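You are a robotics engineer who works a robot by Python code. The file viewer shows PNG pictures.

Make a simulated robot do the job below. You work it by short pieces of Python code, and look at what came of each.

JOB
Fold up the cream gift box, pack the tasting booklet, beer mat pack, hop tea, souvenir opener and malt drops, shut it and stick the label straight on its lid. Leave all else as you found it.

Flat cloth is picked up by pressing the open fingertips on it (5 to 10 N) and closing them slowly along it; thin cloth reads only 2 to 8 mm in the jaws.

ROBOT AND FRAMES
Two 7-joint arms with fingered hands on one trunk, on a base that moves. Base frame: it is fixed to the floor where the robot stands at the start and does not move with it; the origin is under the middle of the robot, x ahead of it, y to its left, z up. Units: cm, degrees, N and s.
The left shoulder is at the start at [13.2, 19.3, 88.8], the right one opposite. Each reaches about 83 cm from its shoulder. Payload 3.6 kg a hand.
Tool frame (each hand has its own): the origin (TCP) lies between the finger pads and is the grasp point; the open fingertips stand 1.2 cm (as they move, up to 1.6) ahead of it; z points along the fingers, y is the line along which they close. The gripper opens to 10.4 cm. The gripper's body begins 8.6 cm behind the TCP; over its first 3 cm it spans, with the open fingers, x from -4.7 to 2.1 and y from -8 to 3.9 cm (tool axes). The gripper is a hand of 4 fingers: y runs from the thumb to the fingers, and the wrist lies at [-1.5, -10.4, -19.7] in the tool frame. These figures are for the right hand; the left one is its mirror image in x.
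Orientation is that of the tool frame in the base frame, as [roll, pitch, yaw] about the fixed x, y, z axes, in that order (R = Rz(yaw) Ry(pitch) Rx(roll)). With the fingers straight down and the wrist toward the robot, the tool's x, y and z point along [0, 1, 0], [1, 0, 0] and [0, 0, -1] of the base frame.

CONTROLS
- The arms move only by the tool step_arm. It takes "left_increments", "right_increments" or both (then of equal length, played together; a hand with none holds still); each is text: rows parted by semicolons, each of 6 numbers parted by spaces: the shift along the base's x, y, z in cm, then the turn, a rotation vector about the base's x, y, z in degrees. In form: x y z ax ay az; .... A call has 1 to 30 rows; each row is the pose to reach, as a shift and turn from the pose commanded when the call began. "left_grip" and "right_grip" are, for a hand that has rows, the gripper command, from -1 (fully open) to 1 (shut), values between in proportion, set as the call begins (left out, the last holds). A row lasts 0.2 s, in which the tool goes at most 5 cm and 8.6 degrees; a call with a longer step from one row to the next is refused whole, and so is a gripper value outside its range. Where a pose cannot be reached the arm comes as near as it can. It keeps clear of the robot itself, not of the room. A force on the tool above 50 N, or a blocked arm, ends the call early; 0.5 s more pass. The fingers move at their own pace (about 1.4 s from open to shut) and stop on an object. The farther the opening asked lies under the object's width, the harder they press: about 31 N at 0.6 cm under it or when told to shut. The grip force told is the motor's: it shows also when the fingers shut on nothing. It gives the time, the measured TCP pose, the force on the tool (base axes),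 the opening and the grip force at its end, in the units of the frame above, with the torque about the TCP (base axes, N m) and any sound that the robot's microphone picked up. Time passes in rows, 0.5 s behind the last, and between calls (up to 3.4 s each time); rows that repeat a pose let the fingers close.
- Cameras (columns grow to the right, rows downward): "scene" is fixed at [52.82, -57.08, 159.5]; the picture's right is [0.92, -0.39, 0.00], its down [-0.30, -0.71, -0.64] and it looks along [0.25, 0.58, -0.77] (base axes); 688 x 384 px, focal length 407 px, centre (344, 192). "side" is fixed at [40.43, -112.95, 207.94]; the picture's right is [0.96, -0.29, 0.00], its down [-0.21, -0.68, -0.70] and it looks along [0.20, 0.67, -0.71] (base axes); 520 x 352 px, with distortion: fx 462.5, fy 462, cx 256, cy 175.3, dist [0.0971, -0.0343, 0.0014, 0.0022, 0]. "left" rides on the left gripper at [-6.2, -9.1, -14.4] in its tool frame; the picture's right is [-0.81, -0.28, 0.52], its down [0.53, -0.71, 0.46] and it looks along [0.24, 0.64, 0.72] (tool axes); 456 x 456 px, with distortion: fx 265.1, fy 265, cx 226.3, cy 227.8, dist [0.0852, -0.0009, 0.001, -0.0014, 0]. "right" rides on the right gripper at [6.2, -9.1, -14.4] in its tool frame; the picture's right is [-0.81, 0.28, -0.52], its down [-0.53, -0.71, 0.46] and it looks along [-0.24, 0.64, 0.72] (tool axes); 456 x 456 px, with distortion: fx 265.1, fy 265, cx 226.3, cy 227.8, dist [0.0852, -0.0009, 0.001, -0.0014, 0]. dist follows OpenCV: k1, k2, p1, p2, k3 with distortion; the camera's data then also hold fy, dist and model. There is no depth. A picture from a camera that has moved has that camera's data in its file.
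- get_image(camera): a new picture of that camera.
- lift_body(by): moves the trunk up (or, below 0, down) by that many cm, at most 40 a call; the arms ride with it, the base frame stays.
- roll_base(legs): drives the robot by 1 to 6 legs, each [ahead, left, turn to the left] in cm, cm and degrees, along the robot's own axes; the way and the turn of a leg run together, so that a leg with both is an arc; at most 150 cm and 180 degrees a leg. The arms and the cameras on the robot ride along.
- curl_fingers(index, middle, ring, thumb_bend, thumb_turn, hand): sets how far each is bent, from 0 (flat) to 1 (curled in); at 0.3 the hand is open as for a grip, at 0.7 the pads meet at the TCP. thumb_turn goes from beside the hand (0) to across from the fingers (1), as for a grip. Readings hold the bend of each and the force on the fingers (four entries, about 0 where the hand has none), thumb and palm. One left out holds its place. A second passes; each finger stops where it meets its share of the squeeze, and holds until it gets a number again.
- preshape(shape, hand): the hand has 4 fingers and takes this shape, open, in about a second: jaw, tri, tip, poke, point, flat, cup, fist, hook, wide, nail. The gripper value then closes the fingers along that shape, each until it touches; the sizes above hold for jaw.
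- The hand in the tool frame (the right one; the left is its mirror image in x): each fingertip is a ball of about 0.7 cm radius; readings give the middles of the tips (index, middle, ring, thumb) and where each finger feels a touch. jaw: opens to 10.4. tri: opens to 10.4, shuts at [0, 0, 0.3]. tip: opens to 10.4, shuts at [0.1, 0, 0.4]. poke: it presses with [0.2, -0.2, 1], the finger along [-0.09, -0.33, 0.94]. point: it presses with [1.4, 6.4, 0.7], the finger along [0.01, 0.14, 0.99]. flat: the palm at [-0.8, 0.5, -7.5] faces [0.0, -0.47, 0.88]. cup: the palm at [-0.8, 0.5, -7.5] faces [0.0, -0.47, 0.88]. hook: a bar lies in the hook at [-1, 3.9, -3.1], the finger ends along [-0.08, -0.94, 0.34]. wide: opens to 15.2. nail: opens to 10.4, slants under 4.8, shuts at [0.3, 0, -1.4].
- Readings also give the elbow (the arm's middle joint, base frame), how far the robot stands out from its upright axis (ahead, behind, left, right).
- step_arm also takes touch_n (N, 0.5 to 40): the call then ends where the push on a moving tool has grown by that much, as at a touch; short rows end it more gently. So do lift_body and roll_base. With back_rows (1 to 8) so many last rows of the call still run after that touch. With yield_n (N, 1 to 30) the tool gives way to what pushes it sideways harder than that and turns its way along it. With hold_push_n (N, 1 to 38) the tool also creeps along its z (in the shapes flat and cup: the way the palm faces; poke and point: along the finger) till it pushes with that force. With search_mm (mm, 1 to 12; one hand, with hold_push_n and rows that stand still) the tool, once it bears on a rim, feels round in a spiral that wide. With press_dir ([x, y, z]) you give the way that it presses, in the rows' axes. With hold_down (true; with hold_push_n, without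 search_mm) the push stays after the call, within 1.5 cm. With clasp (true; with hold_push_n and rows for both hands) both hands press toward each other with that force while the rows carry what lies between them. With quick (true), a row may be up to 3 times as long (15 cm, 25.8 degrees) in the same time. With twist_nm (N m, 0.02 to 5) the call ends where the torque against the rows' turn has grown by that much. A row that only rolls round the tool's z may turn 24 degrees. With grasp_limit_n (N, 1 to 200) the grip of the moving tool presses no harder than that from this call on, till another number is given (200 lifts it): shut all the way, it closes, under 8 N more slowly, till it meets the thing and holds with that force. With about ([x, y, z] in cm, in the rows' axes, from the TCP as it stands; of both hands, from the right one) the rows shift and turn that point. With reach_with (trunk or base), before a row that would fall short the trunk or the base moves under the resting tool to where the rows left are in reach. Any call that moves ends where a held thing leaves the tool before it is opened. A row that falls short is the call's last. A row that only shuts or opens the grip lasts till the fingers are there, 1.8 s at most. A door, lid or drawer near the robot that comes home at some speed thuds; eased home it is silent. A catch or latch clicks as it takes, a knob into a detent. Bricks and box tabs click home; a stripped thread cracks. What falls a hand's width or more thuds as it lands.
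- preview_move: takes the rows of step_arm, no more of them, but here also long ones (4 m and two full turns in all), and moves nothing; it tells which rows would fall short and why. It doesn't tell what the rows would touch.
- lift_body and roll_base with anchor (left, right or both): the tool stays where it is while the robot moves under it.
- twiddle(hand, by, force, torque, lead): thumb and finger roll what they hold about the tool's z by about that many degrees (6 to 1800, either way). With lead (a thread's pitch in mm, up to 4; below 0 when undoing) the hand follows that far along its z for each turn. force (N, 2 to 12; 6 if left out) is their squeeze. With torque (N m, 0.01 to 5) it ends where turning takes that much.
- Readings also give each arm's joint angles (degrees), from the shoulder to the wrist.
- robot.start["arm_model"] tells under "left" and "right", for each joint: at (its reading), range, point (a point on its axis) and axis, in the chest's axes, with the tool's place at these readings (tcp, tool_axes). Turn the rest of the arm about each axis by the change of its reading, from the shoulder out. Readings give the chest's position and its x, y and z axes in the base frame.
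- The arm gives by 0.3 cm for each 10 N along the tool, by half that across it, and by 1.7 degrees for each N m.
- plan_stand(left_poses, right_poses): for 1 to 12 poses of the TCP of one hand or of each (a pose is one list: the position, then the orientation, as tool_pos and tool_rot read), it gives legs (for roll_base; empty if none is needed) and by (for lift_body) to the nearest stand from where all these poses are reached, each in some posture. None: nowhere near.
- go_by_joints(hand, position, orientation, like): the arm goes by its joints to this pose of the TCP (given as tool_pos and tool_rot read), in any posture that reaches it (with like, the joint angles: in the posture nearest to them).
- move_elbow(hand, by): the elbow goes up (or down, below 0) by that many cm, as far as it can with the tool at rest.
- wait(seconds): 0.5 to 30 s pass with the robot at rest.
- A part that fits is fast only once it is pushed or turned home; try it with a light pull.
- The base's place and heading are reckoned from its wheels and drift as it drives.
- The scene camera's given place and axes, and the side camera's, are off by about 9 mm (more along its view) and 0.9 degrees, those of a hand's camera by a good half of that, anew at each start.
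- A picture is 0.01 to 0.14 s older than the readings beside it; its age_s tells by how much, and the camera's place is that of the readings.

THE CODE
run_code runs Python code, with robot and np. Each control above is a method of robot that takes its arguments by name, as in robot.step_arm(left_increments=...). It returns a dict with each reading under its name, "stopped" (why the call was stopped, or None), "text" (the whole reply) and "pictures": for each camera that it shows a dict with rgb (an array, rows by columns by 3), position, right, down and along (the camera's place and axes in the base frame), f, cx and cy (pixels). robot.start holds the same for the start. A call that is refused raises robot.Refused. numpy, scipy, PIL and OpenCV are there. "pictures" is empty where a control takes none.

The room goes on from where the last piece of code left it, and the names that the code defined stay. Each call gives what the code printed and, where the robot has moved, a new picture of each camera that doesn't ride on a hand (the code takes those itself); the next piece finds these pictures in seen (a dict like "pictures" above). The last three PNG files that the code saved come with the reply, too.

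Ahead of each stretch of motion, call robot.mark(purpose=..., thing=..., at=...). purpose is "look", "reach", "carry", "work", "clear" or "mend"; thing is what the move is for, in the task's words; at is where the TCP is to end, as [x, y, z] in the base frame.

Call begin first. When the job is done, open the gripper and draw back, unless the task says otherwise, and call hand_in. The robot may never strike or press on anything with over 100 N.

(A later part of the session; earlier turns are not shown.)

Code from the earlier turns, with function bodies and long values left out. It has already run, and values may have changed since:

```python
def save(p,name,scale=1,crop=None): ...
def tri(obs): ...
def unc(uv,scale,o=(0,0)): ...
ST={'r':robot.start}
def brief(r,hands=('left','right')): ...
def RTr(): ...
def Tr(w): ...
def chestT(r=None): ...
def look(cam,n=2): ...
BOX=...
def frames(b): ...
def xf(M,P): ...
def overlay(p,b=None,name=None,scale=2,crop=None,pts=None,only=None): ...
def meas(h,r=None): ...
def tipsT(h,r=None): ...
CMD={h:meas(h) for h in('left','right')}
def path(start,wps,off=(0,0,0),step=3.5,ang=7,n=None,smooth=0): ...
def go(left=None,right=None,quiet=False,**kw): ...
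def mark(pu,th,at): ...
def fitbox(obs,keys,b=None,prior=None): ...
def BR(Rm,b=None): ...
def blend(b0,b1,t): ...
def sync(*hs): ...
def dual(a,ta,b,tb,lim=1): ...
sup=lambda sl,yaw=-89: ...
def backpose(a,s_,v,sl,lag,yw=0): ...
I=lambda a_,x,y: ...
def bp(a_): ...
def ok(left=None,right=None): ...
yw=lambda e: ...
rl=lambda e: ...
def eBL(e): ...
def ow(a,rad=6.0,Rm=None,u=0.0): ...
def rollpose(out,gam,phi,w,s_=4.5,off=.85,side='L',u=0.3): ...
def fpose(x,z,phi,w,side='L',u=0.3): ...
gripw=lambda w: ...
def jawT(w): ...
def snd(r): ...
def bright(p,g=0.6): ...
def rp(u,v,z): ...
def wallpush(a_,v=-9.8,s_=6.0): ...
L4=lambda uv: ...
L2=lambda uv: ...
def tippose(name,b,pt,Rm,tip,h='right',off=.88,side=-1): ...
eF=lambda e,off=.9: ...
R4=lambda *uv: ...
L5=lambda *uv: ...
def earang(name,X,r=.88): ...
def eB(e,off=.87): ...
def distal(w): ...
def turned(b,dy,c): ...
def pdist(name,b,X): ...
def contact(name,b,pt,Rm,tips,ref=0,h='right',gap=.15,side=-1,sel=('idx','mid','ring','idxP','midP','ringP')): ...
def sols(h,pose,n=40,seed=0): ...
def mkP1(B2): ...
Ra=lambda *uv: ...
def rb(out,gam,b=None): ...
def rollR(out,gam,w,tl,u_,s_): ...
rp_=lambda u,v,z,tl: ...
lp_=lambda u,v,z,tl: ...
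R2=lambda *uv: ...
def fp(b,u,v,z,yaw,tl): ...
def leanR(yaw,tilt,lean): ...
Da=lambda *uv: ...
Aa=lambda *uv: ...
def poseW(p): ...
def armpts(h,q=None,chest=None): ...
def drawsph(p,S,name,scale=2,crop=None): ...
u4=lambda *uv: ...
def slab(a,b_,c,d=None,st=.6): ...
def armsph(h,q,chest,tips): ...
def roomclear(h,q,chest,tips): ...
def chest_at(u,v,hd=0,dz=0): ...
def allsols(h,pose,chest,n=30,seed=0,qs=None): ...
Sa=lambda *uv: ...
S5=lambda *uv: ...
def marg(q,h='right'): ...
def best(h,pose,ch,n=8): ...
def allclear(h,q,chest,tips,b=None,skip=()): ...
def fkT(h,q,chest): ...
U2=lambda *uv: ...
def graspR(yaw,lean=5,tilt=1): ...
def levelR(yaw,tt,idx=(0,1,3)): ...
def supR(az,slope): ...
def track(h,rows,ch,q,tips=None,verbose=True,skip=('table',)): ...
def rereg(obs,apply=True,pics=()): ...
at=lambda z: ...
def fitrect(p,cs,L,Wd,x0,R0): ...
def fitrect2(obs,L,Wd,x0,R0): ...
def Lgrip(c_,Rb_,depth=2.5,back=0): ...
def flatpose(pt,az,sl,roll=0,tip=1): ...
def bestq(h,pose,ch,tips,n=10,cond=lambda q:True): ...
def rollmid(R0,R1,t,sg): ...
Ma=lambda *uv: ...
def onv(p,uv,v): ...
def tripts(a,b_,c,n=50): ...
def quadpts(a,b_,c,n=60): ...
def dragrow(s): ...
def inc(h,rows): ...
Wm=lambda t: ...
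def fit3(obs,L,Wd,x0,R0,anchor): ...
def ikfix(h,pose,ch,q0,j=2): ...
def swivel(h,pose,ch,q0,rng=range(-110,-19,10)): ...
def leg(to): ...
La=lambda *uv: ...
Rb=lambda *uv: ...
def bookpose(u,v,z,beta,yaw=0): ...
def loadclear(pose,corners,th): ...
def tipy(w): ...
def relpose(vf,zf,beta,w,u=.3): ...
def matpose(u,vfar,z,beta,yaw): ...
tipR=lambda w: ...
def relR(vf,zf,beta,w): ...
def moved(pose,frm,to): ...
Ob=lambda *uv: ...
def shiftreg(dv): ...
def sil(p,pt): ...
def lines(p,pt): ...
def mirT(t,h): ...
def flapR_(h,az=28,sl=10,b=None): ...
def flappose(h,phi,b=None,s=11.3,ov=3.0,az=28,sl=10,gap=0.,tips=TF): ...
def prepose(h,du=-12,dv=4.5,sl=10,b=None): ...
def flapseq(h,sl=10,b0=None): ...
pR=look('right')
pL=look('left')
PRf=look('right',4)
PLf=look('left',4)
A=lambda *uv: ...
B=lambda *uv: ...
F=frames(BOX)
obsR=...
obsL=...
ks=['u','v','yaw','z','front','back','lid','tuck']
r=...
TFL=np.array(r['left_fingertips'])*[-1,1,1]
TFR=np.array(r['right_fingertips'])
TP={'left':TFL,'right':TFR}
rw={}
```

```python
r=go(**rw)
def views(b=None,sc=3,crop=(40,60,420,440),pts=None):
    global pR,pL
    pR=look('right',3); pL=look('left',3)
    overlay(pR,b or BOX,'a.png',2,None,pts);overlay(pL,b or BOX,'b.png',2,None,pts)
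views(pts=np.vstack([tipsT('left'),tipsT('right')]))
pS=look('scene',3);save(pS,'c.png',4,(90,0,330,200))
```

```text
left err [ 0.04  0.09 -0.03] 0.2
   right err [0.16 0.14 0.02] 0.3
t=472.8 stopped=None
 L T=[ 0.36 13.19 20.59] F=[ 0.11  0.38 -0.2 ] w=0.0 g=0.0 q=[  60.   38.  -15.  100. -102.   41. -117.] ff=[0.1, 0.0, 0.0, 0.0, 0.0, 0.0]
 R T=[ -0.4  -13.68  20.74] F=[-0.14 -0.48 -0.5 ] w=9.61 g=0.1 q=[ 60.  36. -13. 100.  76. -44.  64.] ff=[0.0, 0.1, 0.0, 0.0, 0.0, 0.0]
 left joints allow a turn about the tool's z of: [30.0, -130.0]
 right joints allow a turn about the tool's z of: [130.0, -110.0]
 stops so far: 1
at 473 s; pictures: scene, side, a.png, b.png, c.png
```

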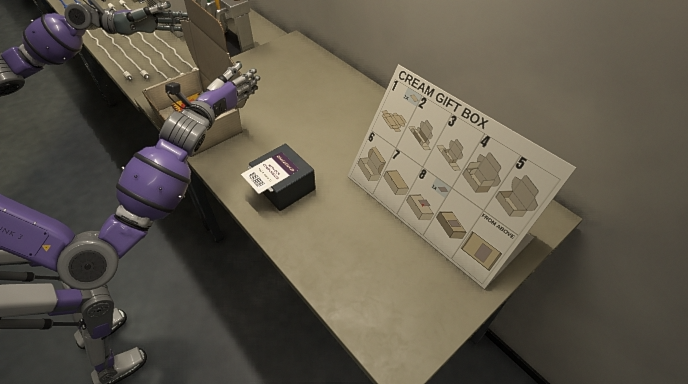

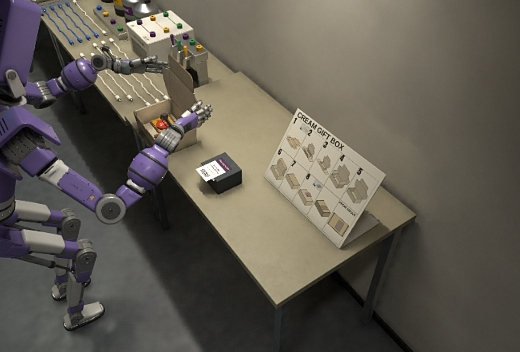

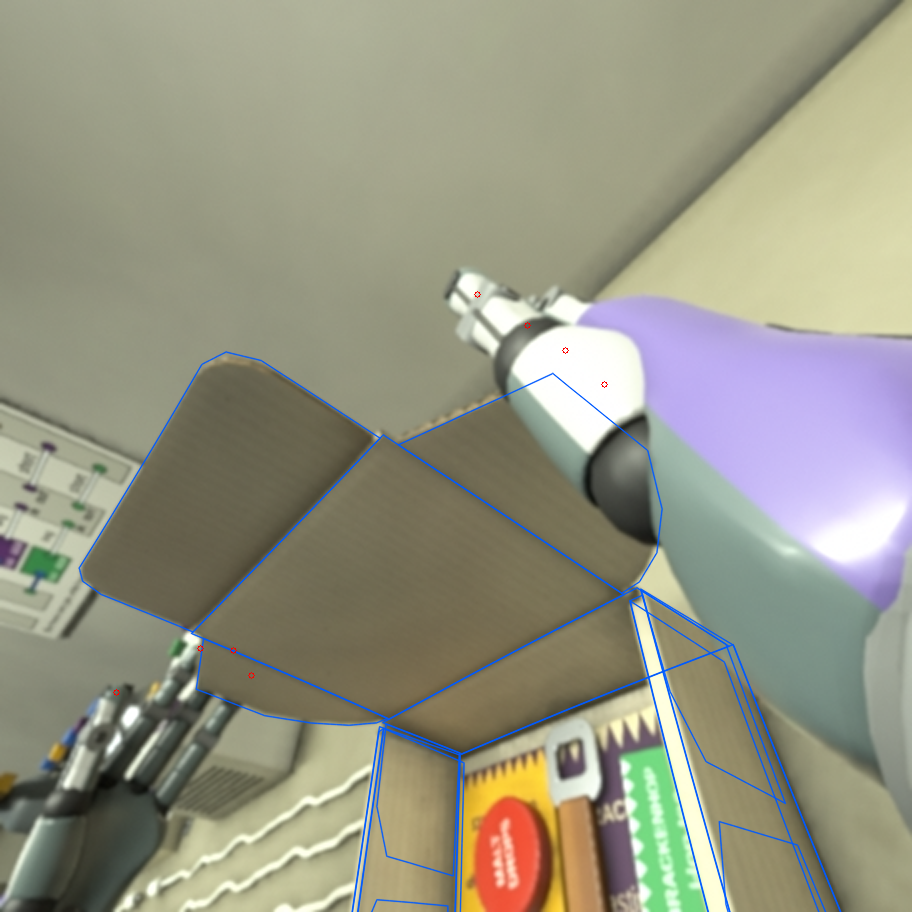

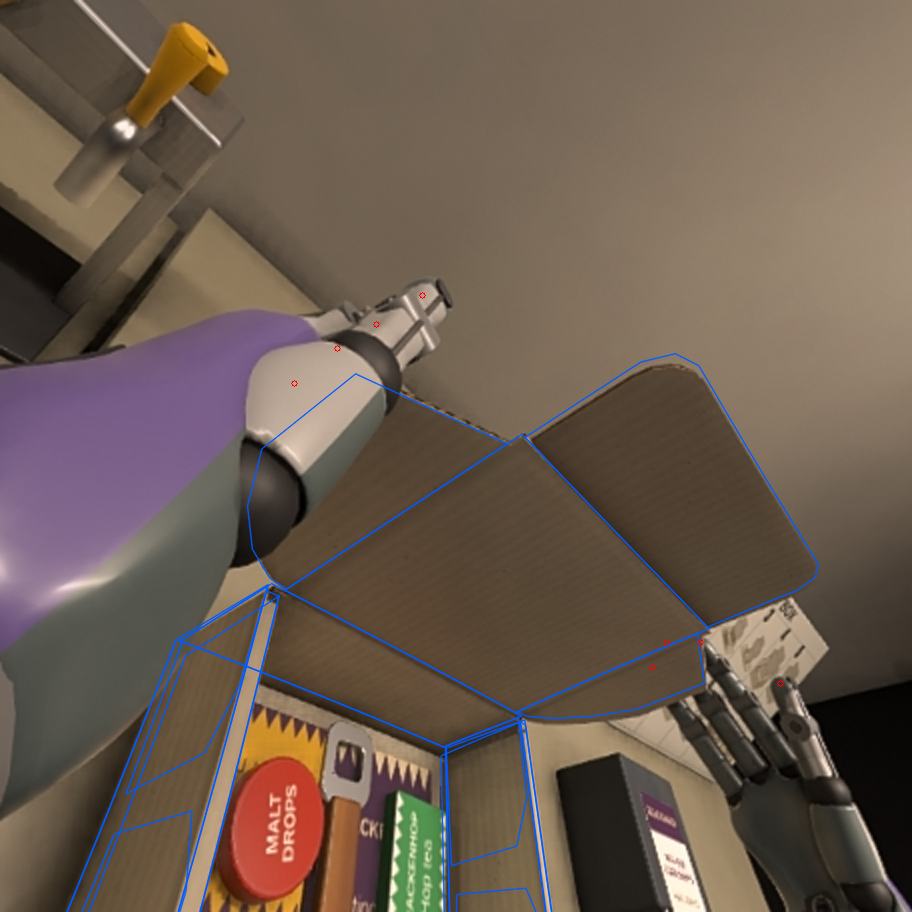

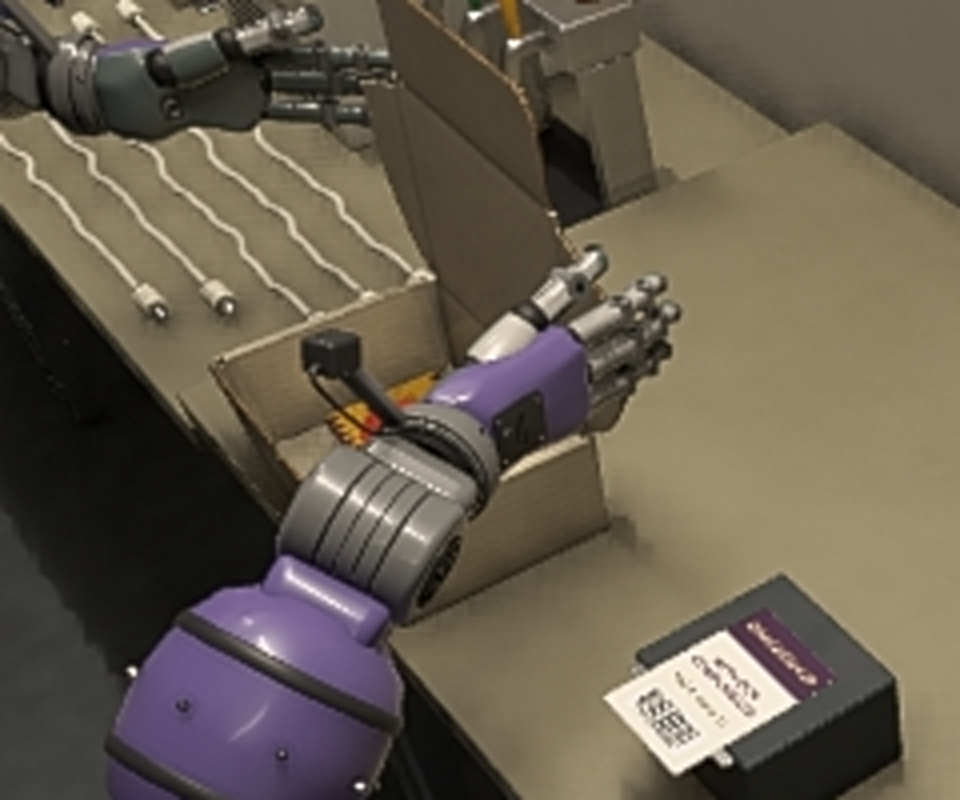

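```python
Rb=BR(np.eye(3))
mark('work','side flaps of the cream gift box lid',flappose('right',93,dict(BOX,lid=50))[0])
rw={};P0={}
for h,g in(('left',1),('right',-1)):
    p=flappose(h,0,s=10.9,ov=3.5,gap=.35,tips=TP[h]);P0[h]=p
    rw[h]=path(CMD[h],[p,(p[0]+Rb@[-1.4,-g*.08,0],p[1]),(p[0]+Rb@[-3.0,-g*.25,-.05],p[1])],n=9,step=.5)
r=go(**rw)
views(pts=np.vstack([tipsT('left'),tipsT('right')]))
pS=look('scene',3);save(pS,'c.png',4,(90,0,330,200))
```

```text
left err [-0.01  0.1  -0.18] 0.4
   right err [ 0.18 -0.09  0.03] 0.4
t=475.1 stopped=None
 L T=[-2.51 12.48 19.91] F=[ 0.08  1.33 -0.3 ] w=0.0 g=0.0 q=[  54.   39.  -13.  107. -106.   40. -112.] ff=[0.5, 0.1, 0.8, 0.1, 0.1, 0.0]
 R T=[ -3.14 -13.03  20.22] F=[ 1.   -2.59 -1.  ] w=9.61 g=0.1 q=[ 54.  37. -11. 108.  72. -43.  68.] ff=[0.0, 0.2, 1.4, 0.1, 0.0, 0.0]
 left_touch: [[-0.66, 8.06, -3.4], None, [3.36, 8.61, -2.85], None]
 right_touch: [None, None, [-3.26, 8.01, -3.29], None]
 left joints allow a turn about the tool's z of: [30.0, -150.0]
 right joints allow a turn about the tool's z of: [160.0, -140.0]
 stops so far: 1
at 475 s; pictures: scene, side, a.png, b.png, c.png
```

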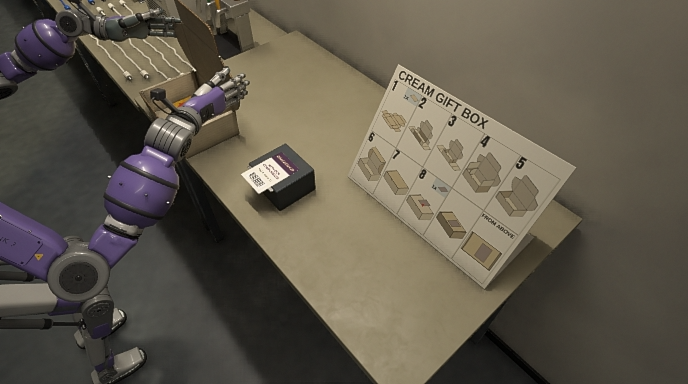

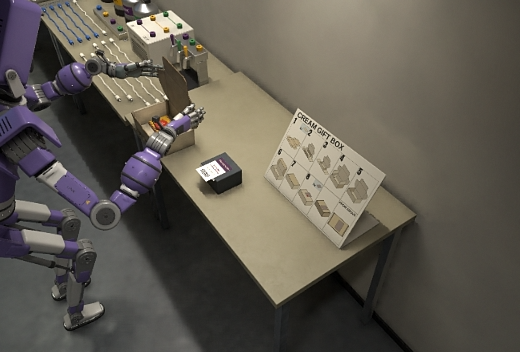

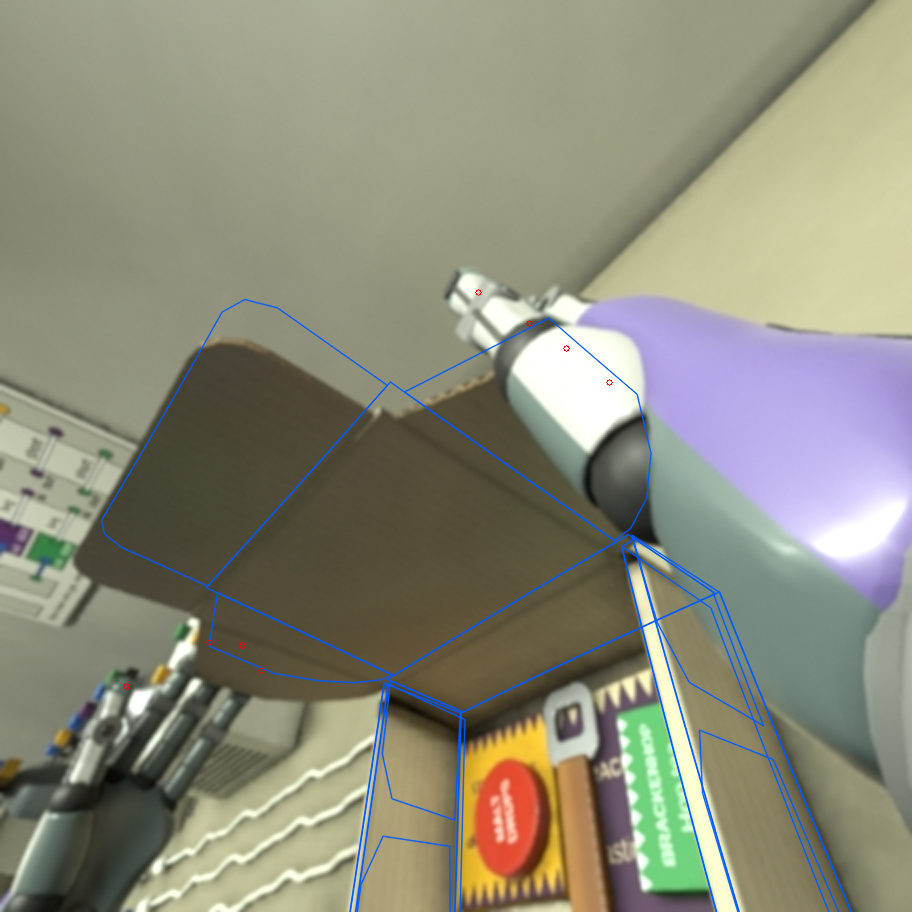

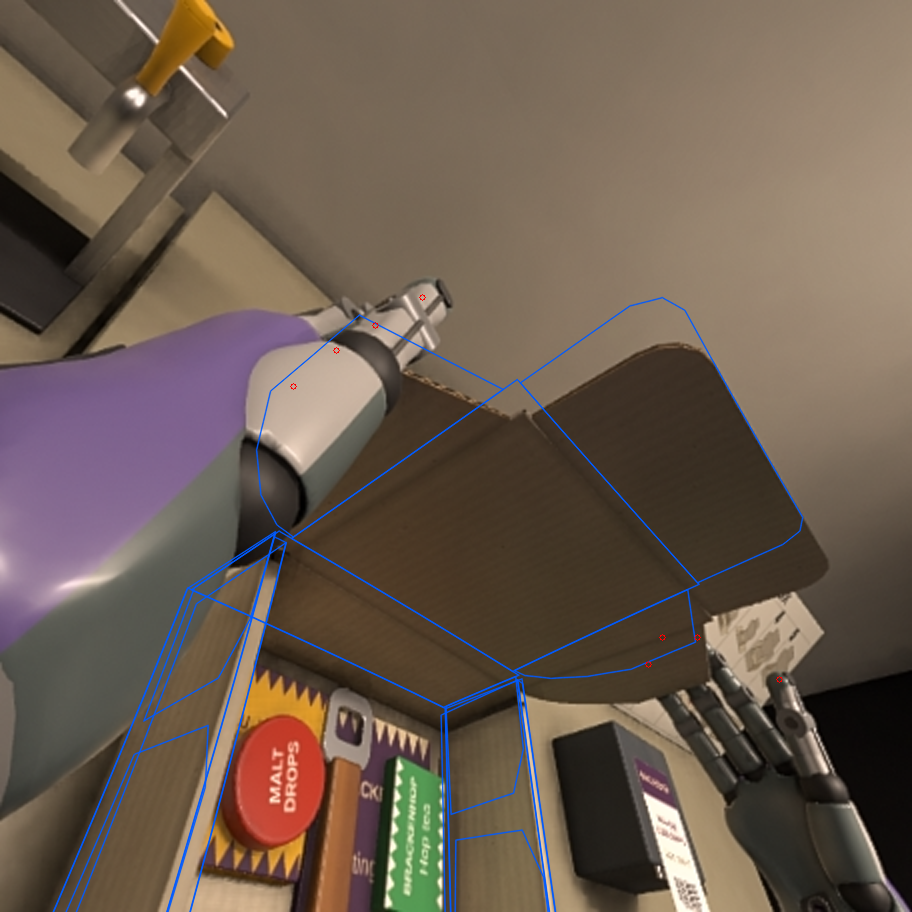

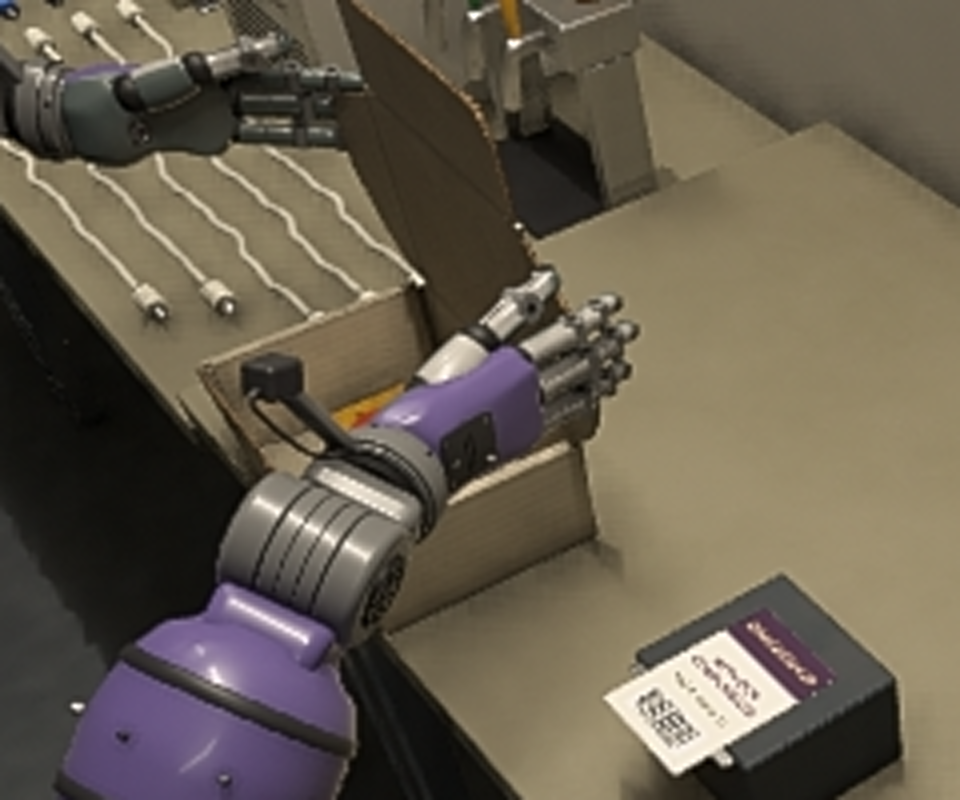

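```python
PR1,PL1=pR,pL
save(PR1,'a.png',4,(30,160,400,456))
save(PL1,'b.png',4,(50,160,420,456))
pSd=look('side',4);save(pSd,'c.png',8,(115,40,235,165))
print(r['left_force'],r['right_force'])
```

```text
[-0.3, 1.3, -0.3] [1.7, -2.2, -1.0]
at 475 s; pictures: a.png, b.png, c.png
```

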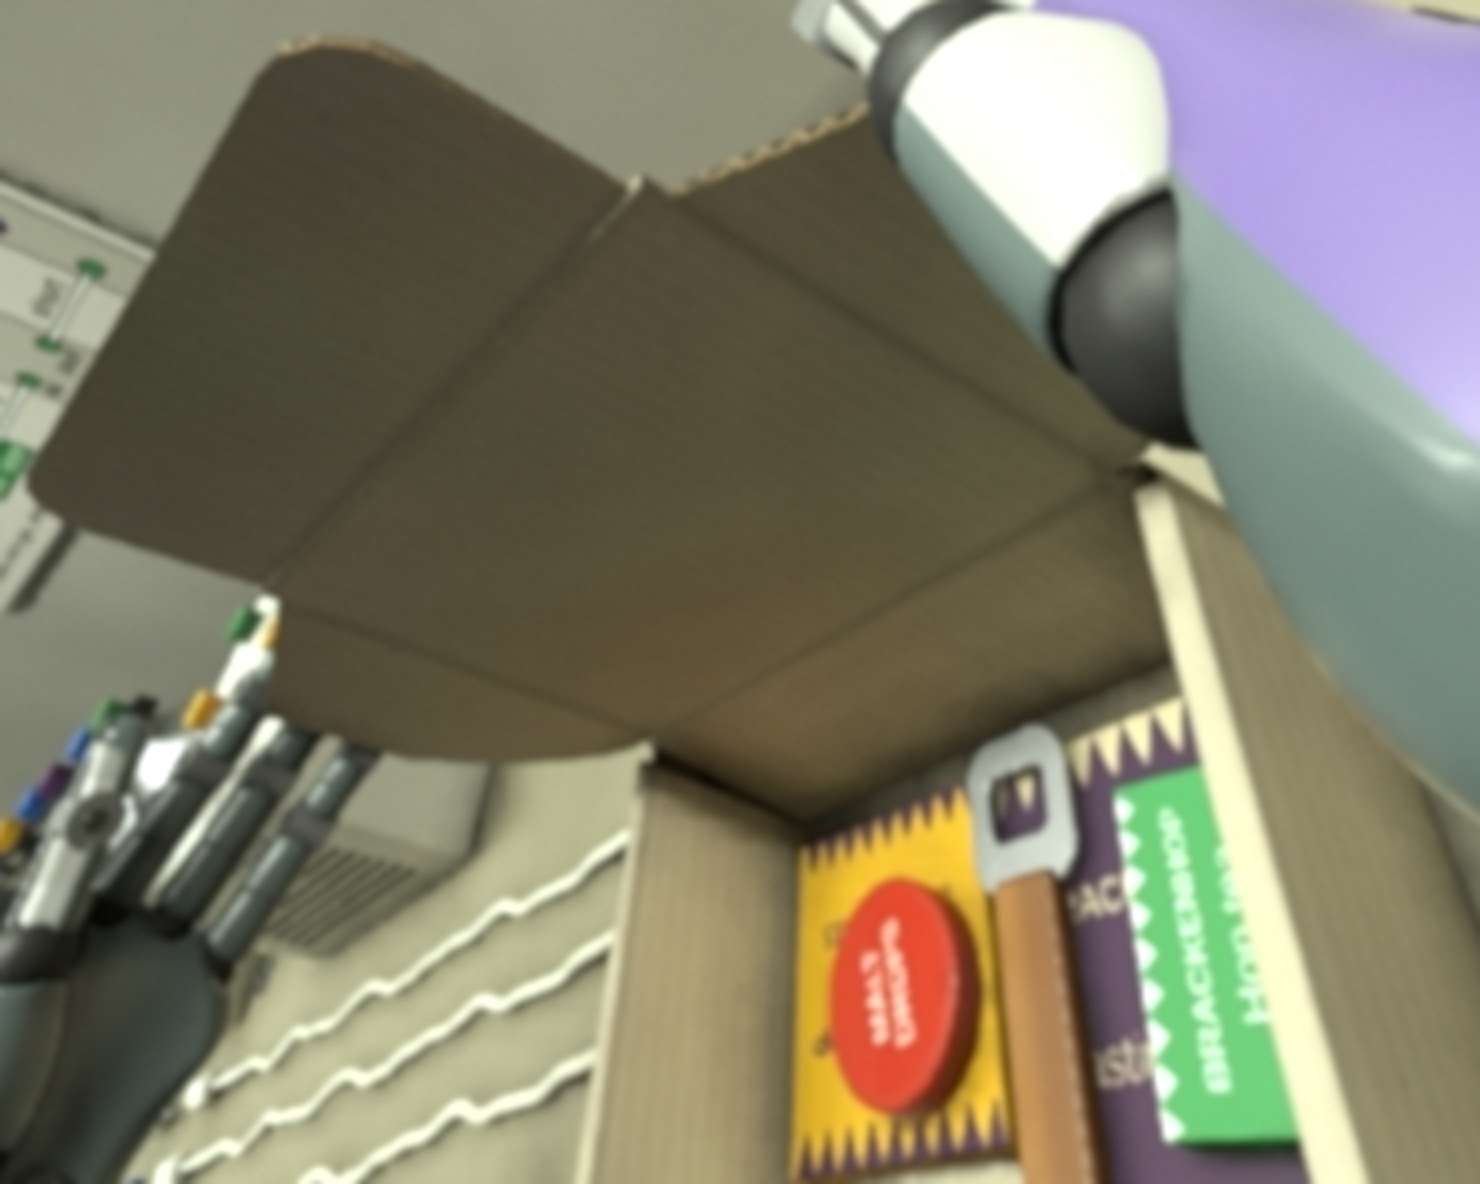

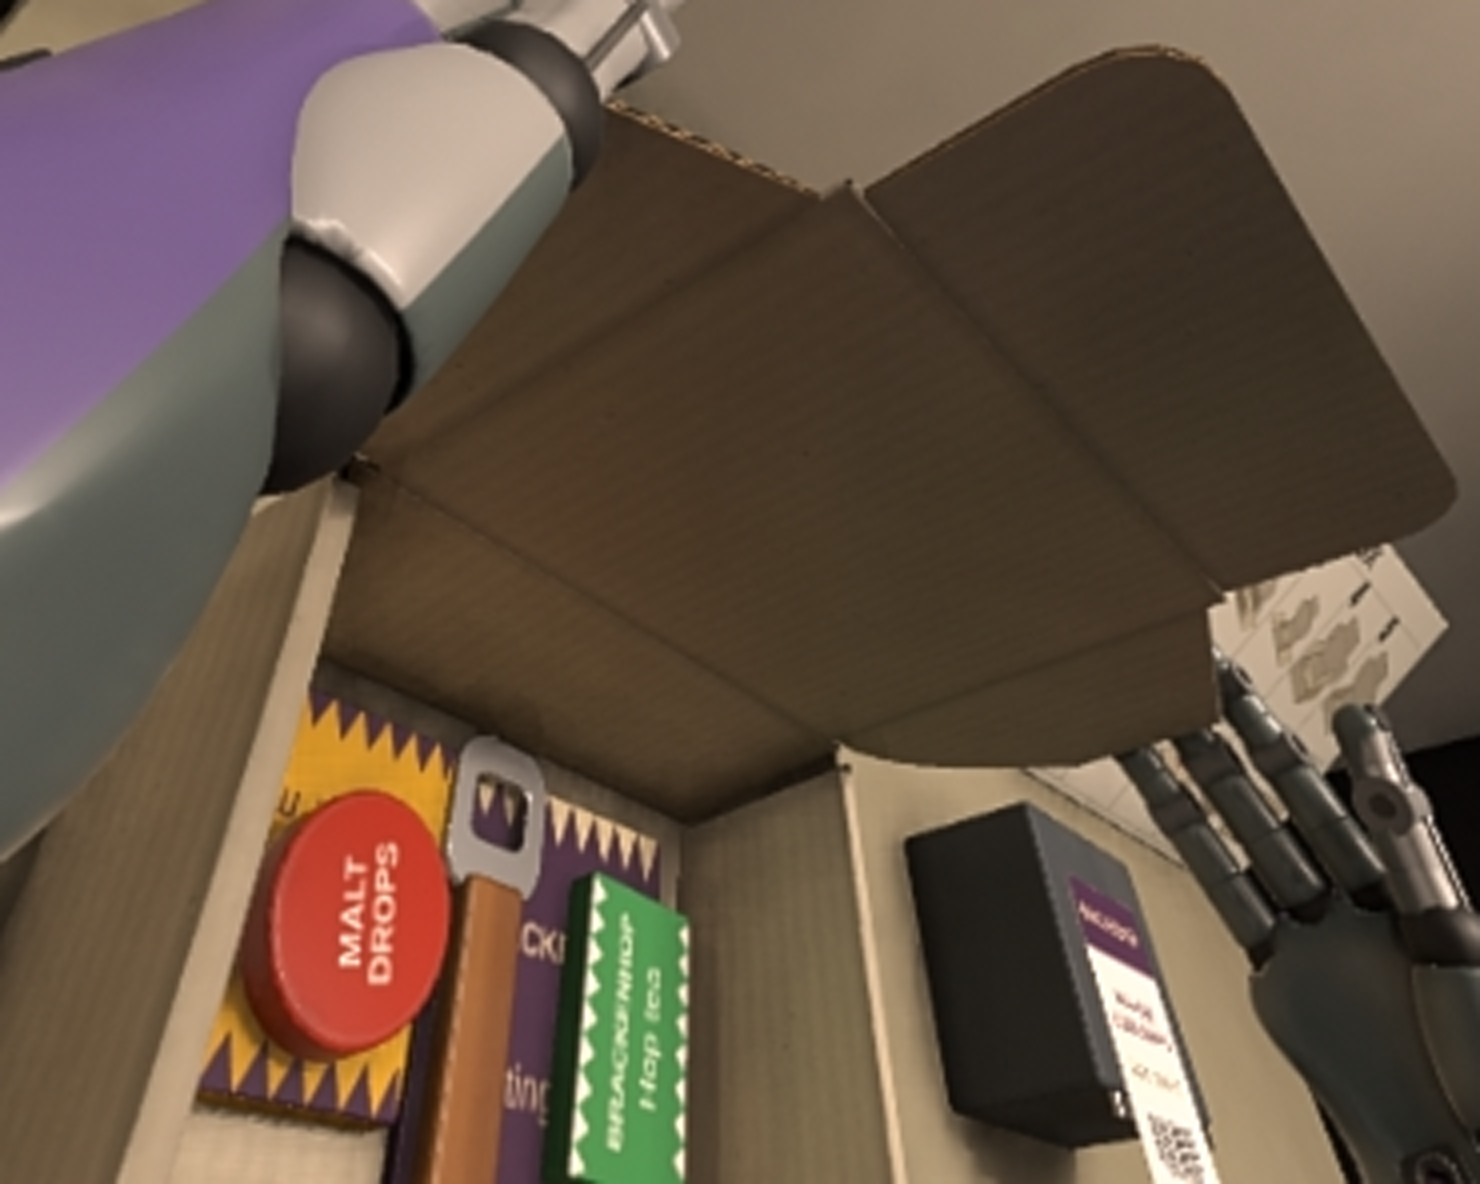

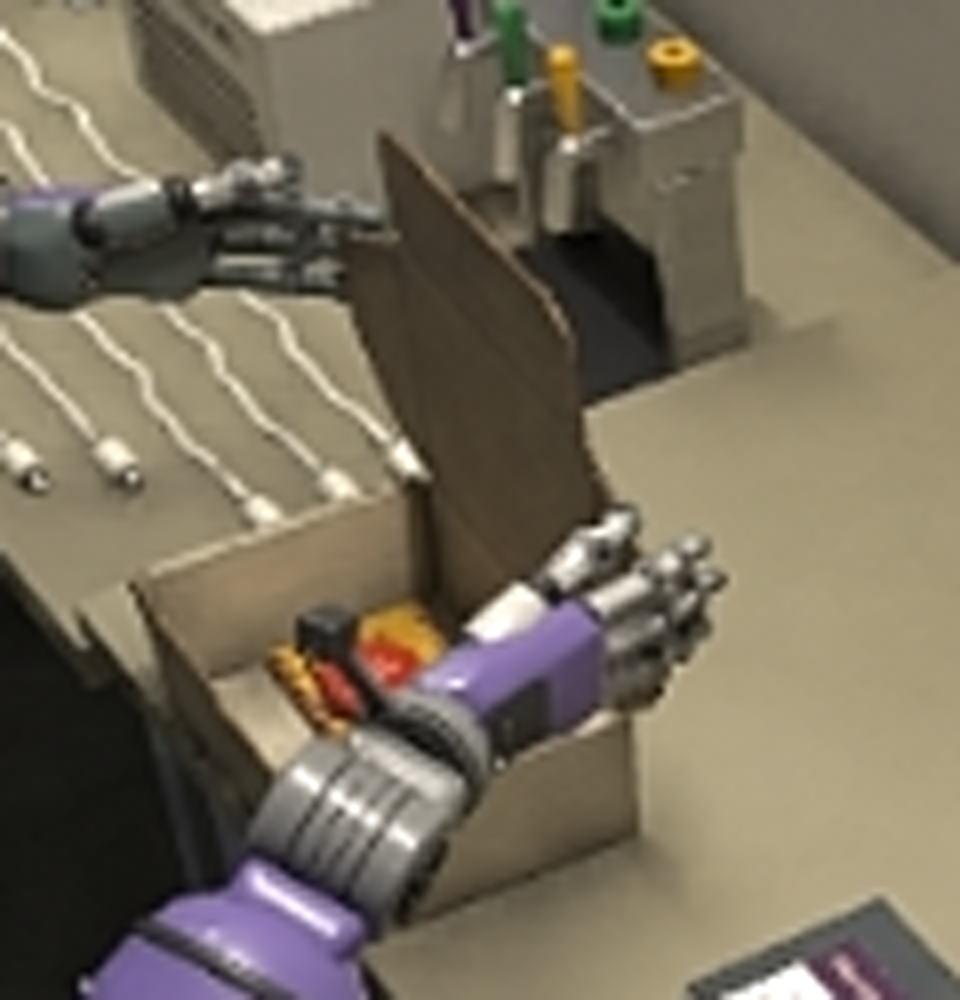

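```python
A=lambda *uv:np.array(unc(uv,4,(30,160)));B=lambda *uv:np.array(unc(uv,4,(50,160)))
for nm,a,b_ in(('lidTR',A(643,180),B(1222,600)),('lidTL',A(266,592),B(849,182)),('hingeR',A(1110,470),B(818,742)),('hingeL',A(648,738),B(385,472)),('floorBL',A(803,832),None),('s1R end',A(1152,490),B(846,770)),('s1L end',A(645,775),B(345,480))):
    if b_ is None: continue
    X,res=tri([(PR1,a),(PL1,b_)]);print(nm,X.round(2),res.round(2))
obs=[(PR1,'lid',(31.2,-10.95),A(643,180)),(PR1,'lid',(31.2,10.95),A(266,592)),(PR1,'lid',(15.8,-10.95),A(1110,470)),(PR1,'lid',(15.8,10.95),A(648,738)),(PR1,'base',(8.0,11.2),A(803,832)),(PR1,'flapL',(28.05,17.9),A(266,712)),(PR1,'tuck',((38.5,-8.9),(38.5,8.9)),A(150,268)),(PR1,'flapR',((28.05,-17.9),(30.4,-10.95)),A(850,115)),(PR1,'flapL',((22.6,17.9),(28.05,17.9)),A(385,755)),
(PR1,'s1R',((-7.75,-20.55),(7.75,-20.55)),A(1140,500)),(PR1,'s1R',((-7.75,-20.55),(7.75,-20.55)),A(1312,1180)),(PR1,'s1L',((-7.75,20.2),(7.75,20.2)),A(643,790)),(PR1,'s1L',((-7.75,20.2),(7.75,20.2)),A(582,1180)),
(PL1,'lid',(31.2,-10.95),B(1222,600)),(PL1,'lid',(31.2,10.95),B(849,182)),(PL1,'lid',(15.8,-10.95),B(818,742)),(PL1,'lid',(15.8,10.95),B(385,472)),(PL1,'base',(8.0,-11.2),B(686,825)),(PL1,'flapR',(28.05,-17.9),B(1218,722)),(PL1,'tuck',((38.5,-8.9),(38.5,8.9)),B(1340,280)),(PL1,'flapL',((28.05,17.9),(30.4,10.95)),B(620,108)),(PL1,'flapR',((22.6,-17.9),(28.05,-17.9)),B(1095,762)),
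(PL1,'s1R',((-7.75,-20.2),(7.75,-20.2)),B(848,790)),(PL1,'s1R',((-7.75,-20.2),(7.75,-20.2)),B(897,1180)),(PL1,'s1L',((-7.75,20.55),(7.75,20.55)),B(355,500)),(PL1,'s1L',((-7.75,20.55),(7.75,20.55)),B(170,1180))]
b1=fitbox(obs,['u','v','yaw','z','pitch','back','lid','tuck','flapL','flapR'])
overlay(PR1,b1,'a.png',2);overlay(PL1,b1,'b.png',2)
pS1=look('scene',4);overlay(pS1,b1,'c.png',5,(120,0,300,180))
```

```text
lidTR [  3.72 -11.5   22.97] [0.21 0.21]
lidTL [ 4.62 10.33 23.  ] [0.03 0.03]
hingeR [  3.93 -11.22   7.5 ] [0.39 0.39]
hingeL [ 4.38 10.47  8.23] [0.14 0.14]
s1R end [  2.88 -12.27   7.71] [0.09 0.09]
s1L end [ 3.69 11.37  7.75] [0.07 0.07]
{'u': -4.9, 'v': -0.2, 'yaw': -2.1, 'z': -0.1, 'pitch': -0.9, 'back': 82.0, 'lid': 7.0, 'tuck': -7.8, 'flapL': 5.2, 'flapR': 6.0} res [ 0.6  0.8 -0.7  0.1  2.9  2.4  3.8  0.3  2.5 -0.3  0.7  1.5 -1.  -3.3  0.3 -1.4  0.1 -0.2  1.7  1.6 -2.3  0.2 -1.6  3.1 -1.6 -2.2 -0.8 -1.5  0.3  1.5 -0.5
  1.  -0.6 -0.6  0.6  0.5  1.4  0.4]
at 475 s; pictures: a.png, b.png, c.png
```

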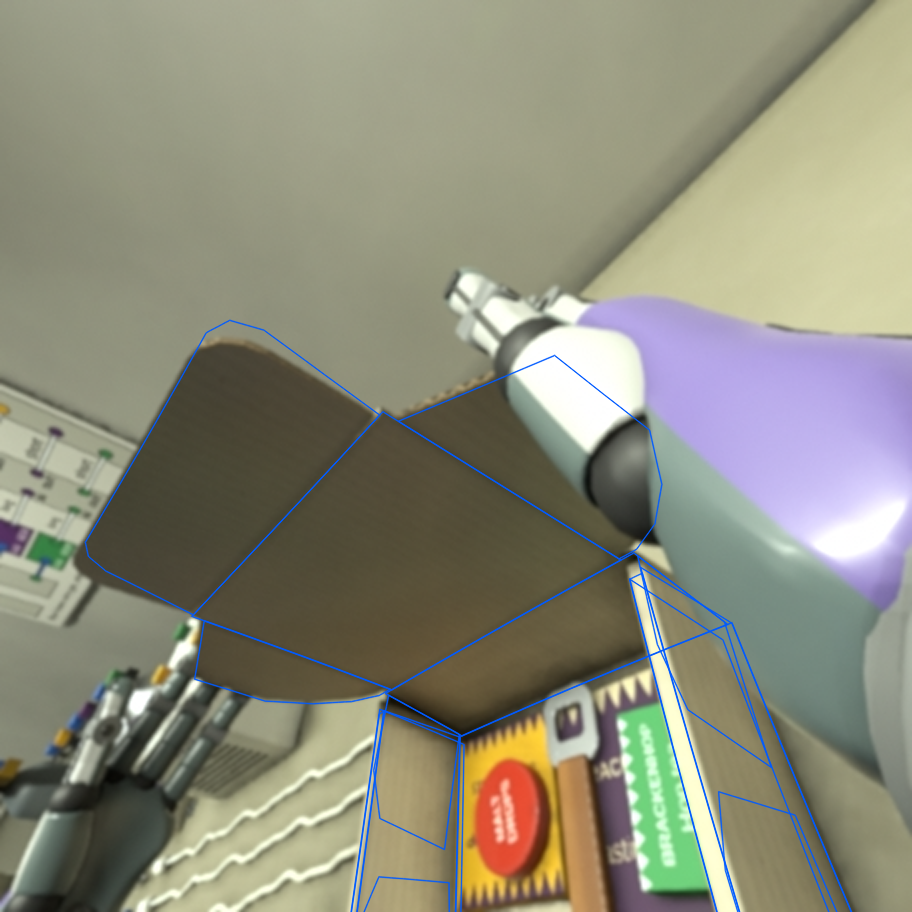

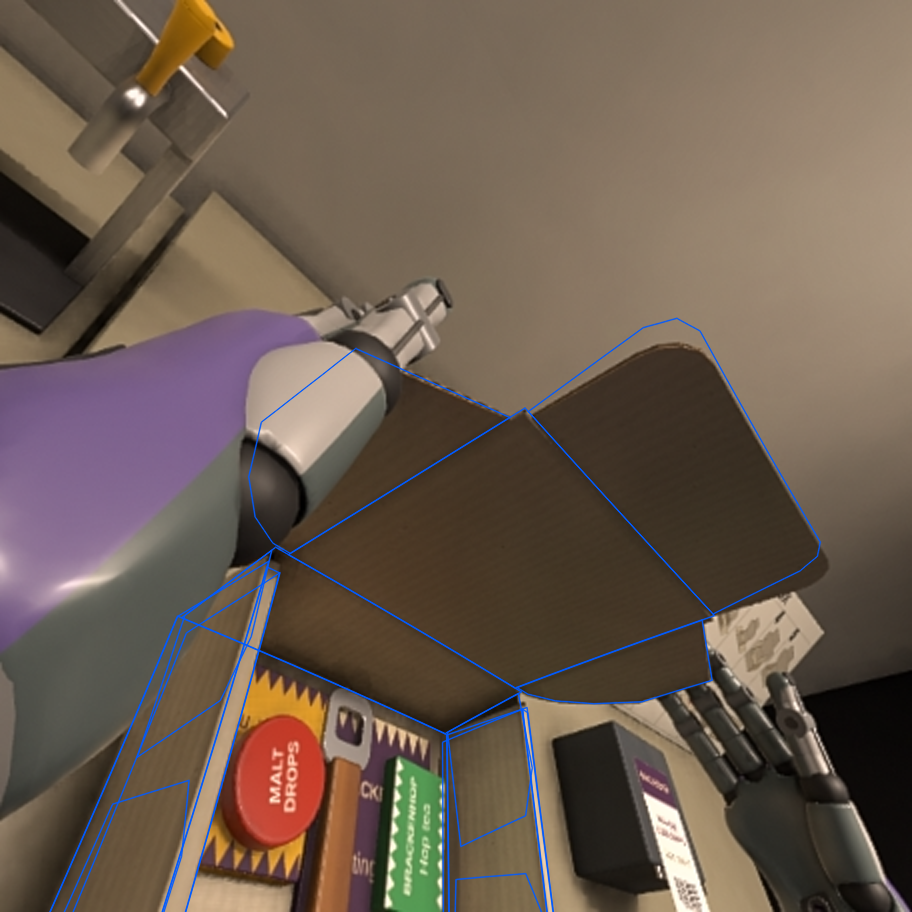

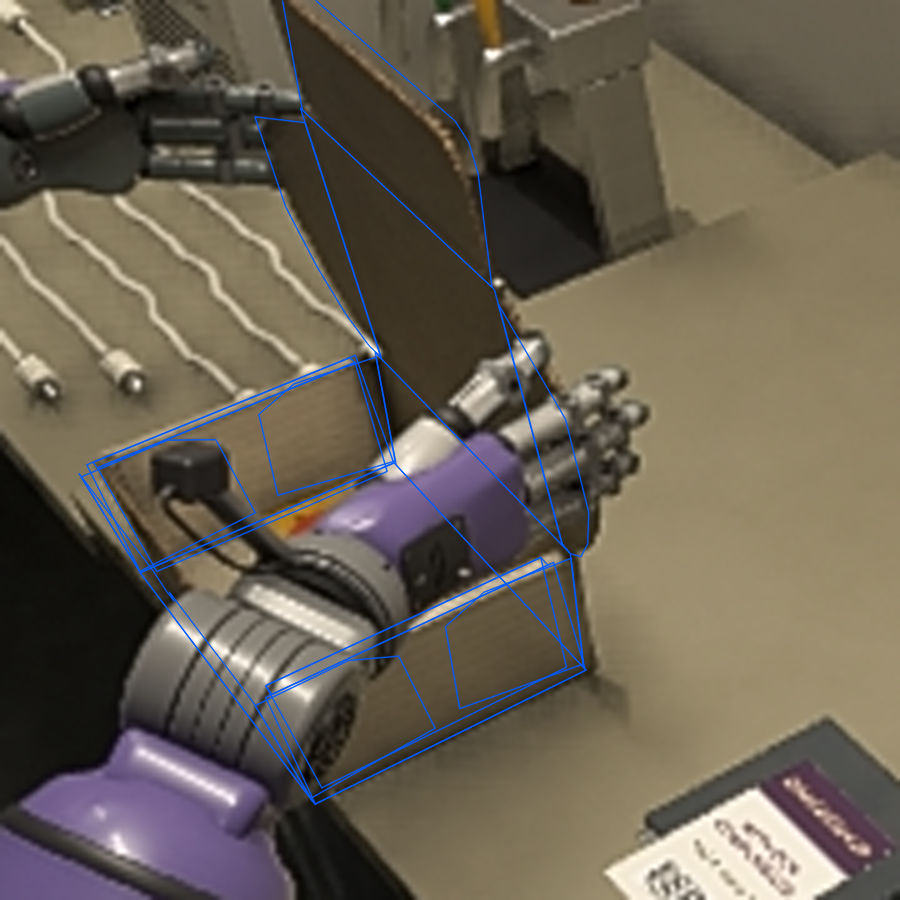

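```python
r=robot.wait(seconds=1.5);brief(r)
print(r['text'][:1800])
for h in('left','right'):
    p,Rm=meas(h)
    print(h,[None if t is None else (p+Rm@np.array(t)).round(2) for t in r[h+'_touch']], tipsT(h).round(2))
```

```text
t=476.6 stopped=None
 L T=[-2.5  12.51 19.91] F=[0.14 3.3  1.2 ] w=9.59 g=0.1 q=[  54.   39.  -13.  107. -106.   40. -112.] ff=[0.4, 0.0, 1.7, 0.0, 0.0, 0.0]
 R T=[ -3.14 -13.04  20.22] F=[ 0.62 -1.43  0.4 ] w=9.61 g=0.1 q=[ 54.  37. -11. 108.  72. -43.  68.] ff=[0.0, 0.0, 2.0, 0.1, 0.0, 0.1]
 left_mean force: [0.14, 1.43, 0.28]
 left_touch: [[-0.71, 7.98, -3.2], None, [3.14, 8.51, -2.88], None]
 right_mean force: [1.01, -1.69, -0.19]
 right_touch: [None, None, [-3.18, 8.11, -3.31], None]
 stops so far: 1
time_s: 476.6
left_tool_pos: [45.32, 54.83, 100.18]
left_tool_rot: [-130.8, 80.1, 166.5]
left_force: [-0.8, 3.2, 1.2]
left_mean force: [0.14, 1.43, 0.28]
left_wrist_torque: [0.05, 0.01, 0.15]
left_gripper_width: 9.59
left_grasp_force: 0.1
left_shape: flat
left_bend: [0.0, 0.0, 0.0, 0.32, 0.0]
left_finger forces: [0.4, 0.0, 1.7, 0.0, 0.0, 0.0]
left_fingertips: [[-1.09, 9.62, -2.42], [1.06, 10.56, -2.05], [3.33, 9.8, -2.39], [-4.03, 5.74, -4.73]]
left_touch: [[-0.71, 7.98, -3.2], -, [3.14, 8.51, -2.88], -]
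left_joint angles: [54.3, 38.9, -13.0, 107.0, -105.6, 40.4, -112.5]
left_elbow: [0.56, 69.04, 90.81]
right_tool_pos: [51.97, 30.15, 100.49]
right_tool_rot: [-131.1, -79.7, 43.5]
right_force: [1.0, -1.2, 0.4]
right_mean force: [1.01, -1.69, -0.19]
right_wrist_torque: [-0.07, -0.07, -0.12]
right_gripper_width: 9.61
right_grasp_force: 0.1
right_shape: flat
right_bend: [0.0, 0.0, 0.0, 0.32, 0.0]
right_finger forces: [0.0, 0.0, 2.0, 0.1, 0.0, 0.1]
right_fingertips: [[1.11, 9.61, -2.5], [-1.14, 10.63, -1.97], [-3.26, 9.77, -2.42], [3.97, 5.74, -4.74]]
right_touch: [-, -, [-3.18, 8.11, -3.31], -]
right_joint angles: [54.1, 37.0, -11.3, 107.7, 72.1, -43.0, 68.4]
right_elbow: [20.17, -4.0, 90.62]
trunk travel left (down, up): [-36.1, 17.5]
robot x, y, heading: [-8.95, 26.77, 15.0]
stands out: [70.5, 27.1, 45.9, 45.0]
chest position: [-3.07, 28.54, 113.69]
chest axes: [[0.8276, 0.2216, -0.5157], [-0.2586, 0.966, 0.0], [0.4982, 0.1334, 0.8567]]
stops so far: 1
left [array([ 4.8 , 17.11, 19.93]), None, array([ 4.8 , 17.23, 16.03]), None] [[ 6.59 16.63 20.  ]
 [ 7.25 16.64 17.72]
 [ 6.11 17.02 15.62]
 [ 2.84 17.89 23.66]]
right [None, None, array([  3.35, -18.52,  16.39]), None] [[  5.67 -17.76  20.31]
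 [  6.41 -17.69  17.9 ]
 [  5.14 -18.08  15.98]
 [  1.89 -18.73  23.91]]
at 477 s; pictures: scene, side
```

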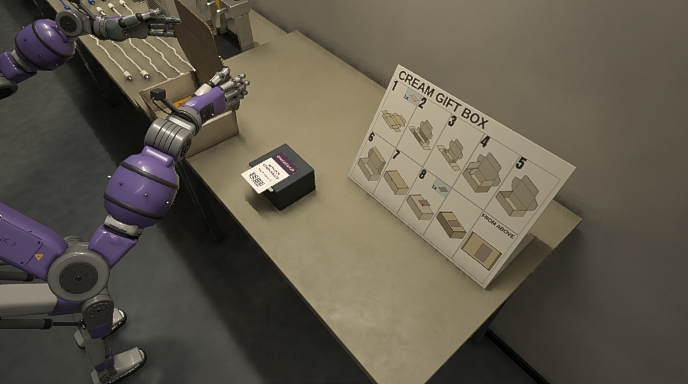

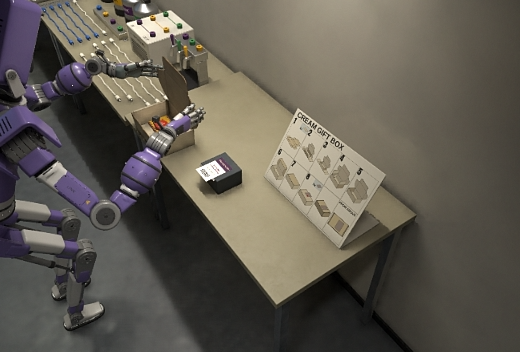

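```python
BOX.update(u=-4.35,v=-0.4,yaw=-2.2,back=86.5,lid=3.3)
Rb=BR(np.eye(3))
C1={h:CMD[h] for h in('left','right')}
rw={}
for h,g in(('left',1),('right',-1)):
    p=C1[h]
    rw[h]=[(p[0]+Rb@[du,-g*dv,0],p[1]) for du,dv in((-.15,.12),(-.35,.24),(-.6,.35),(-.85,.45),(-1.1,.55),(-1.1,.55),(-1.1,.55))]
r=go(**rw)
def cts():
    for h in('left','right'):
        p,Rm=meas(h);r=ST['r']
        print(h,[None if t is None else xf(np.linalg.inv(frames(BOX)['base']),p+Rm@np.array(t))[0].round(2).tolist() for t in r.get(h+'_touch',[])],'meanF',(np.array(r.get(h+'_mean force',r[h+'_force']))@RTr()).round(2))
cts()
views(dict(BOX,flapL=15,flapR=15))
pS=look('scene',3);save(pS,'c.png',4,(90,0,330,200))
```

```text
left err [ 0.12  0.19 -0.2 ] 0.9
   right err [ 0.13 -0.19  0.  ] 1.0
t=478.1 stopped=None
 L T=[-3.49 12.06 19.89] F=[-0.09  3.57  0.  ] w=9.59 g=0.1 q=[  52.   40.  -12.  110. -108.   40. -110.] ff=[1.1, 0.3, 3.2, 0.0, 0.0, 0.0]
 R T=[ -4.26 -12.53  20.19] F=[ 0.14 -5.15 -0.5 ] w=9.61 g=0.1 q=[ 52.  37. -11. 111.  69. -43.  71.] ff=[0.1, 0.6, 4.5, 0.0, 0.0, 0.0]
 left_mean force: [-0.87, 4.45, 1.05]
 left_touch: [[-0.73, 8.0, -3.59], None, [3.22, 8.55, -3.17], None]
 right_mean force: [1.57, -5.27, -0.2]
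 right_touch: [None, [-0.99, 7.69, -3.75], [-3.18, 7.94, -3.46], None]
 left joints allow a turn about the tool's z of: [30.0, -170.0]
 right joints allow a turn about the tool's z of: [150.0, -20.0]
 stops so far: 1
left [[7.38, 17.81, 19.99], None, [7.4, 17.86, 15.98], None] meanF [0.43 4.51 1.05]
right [None, [7.06, -17.56, 18.67], [7.02, -17.53, 16.45], None] meanF [ 0.01 -5.5  -0.2 ]
at 478 s; pictures: scene, side, a.png, b.png, c.png
```

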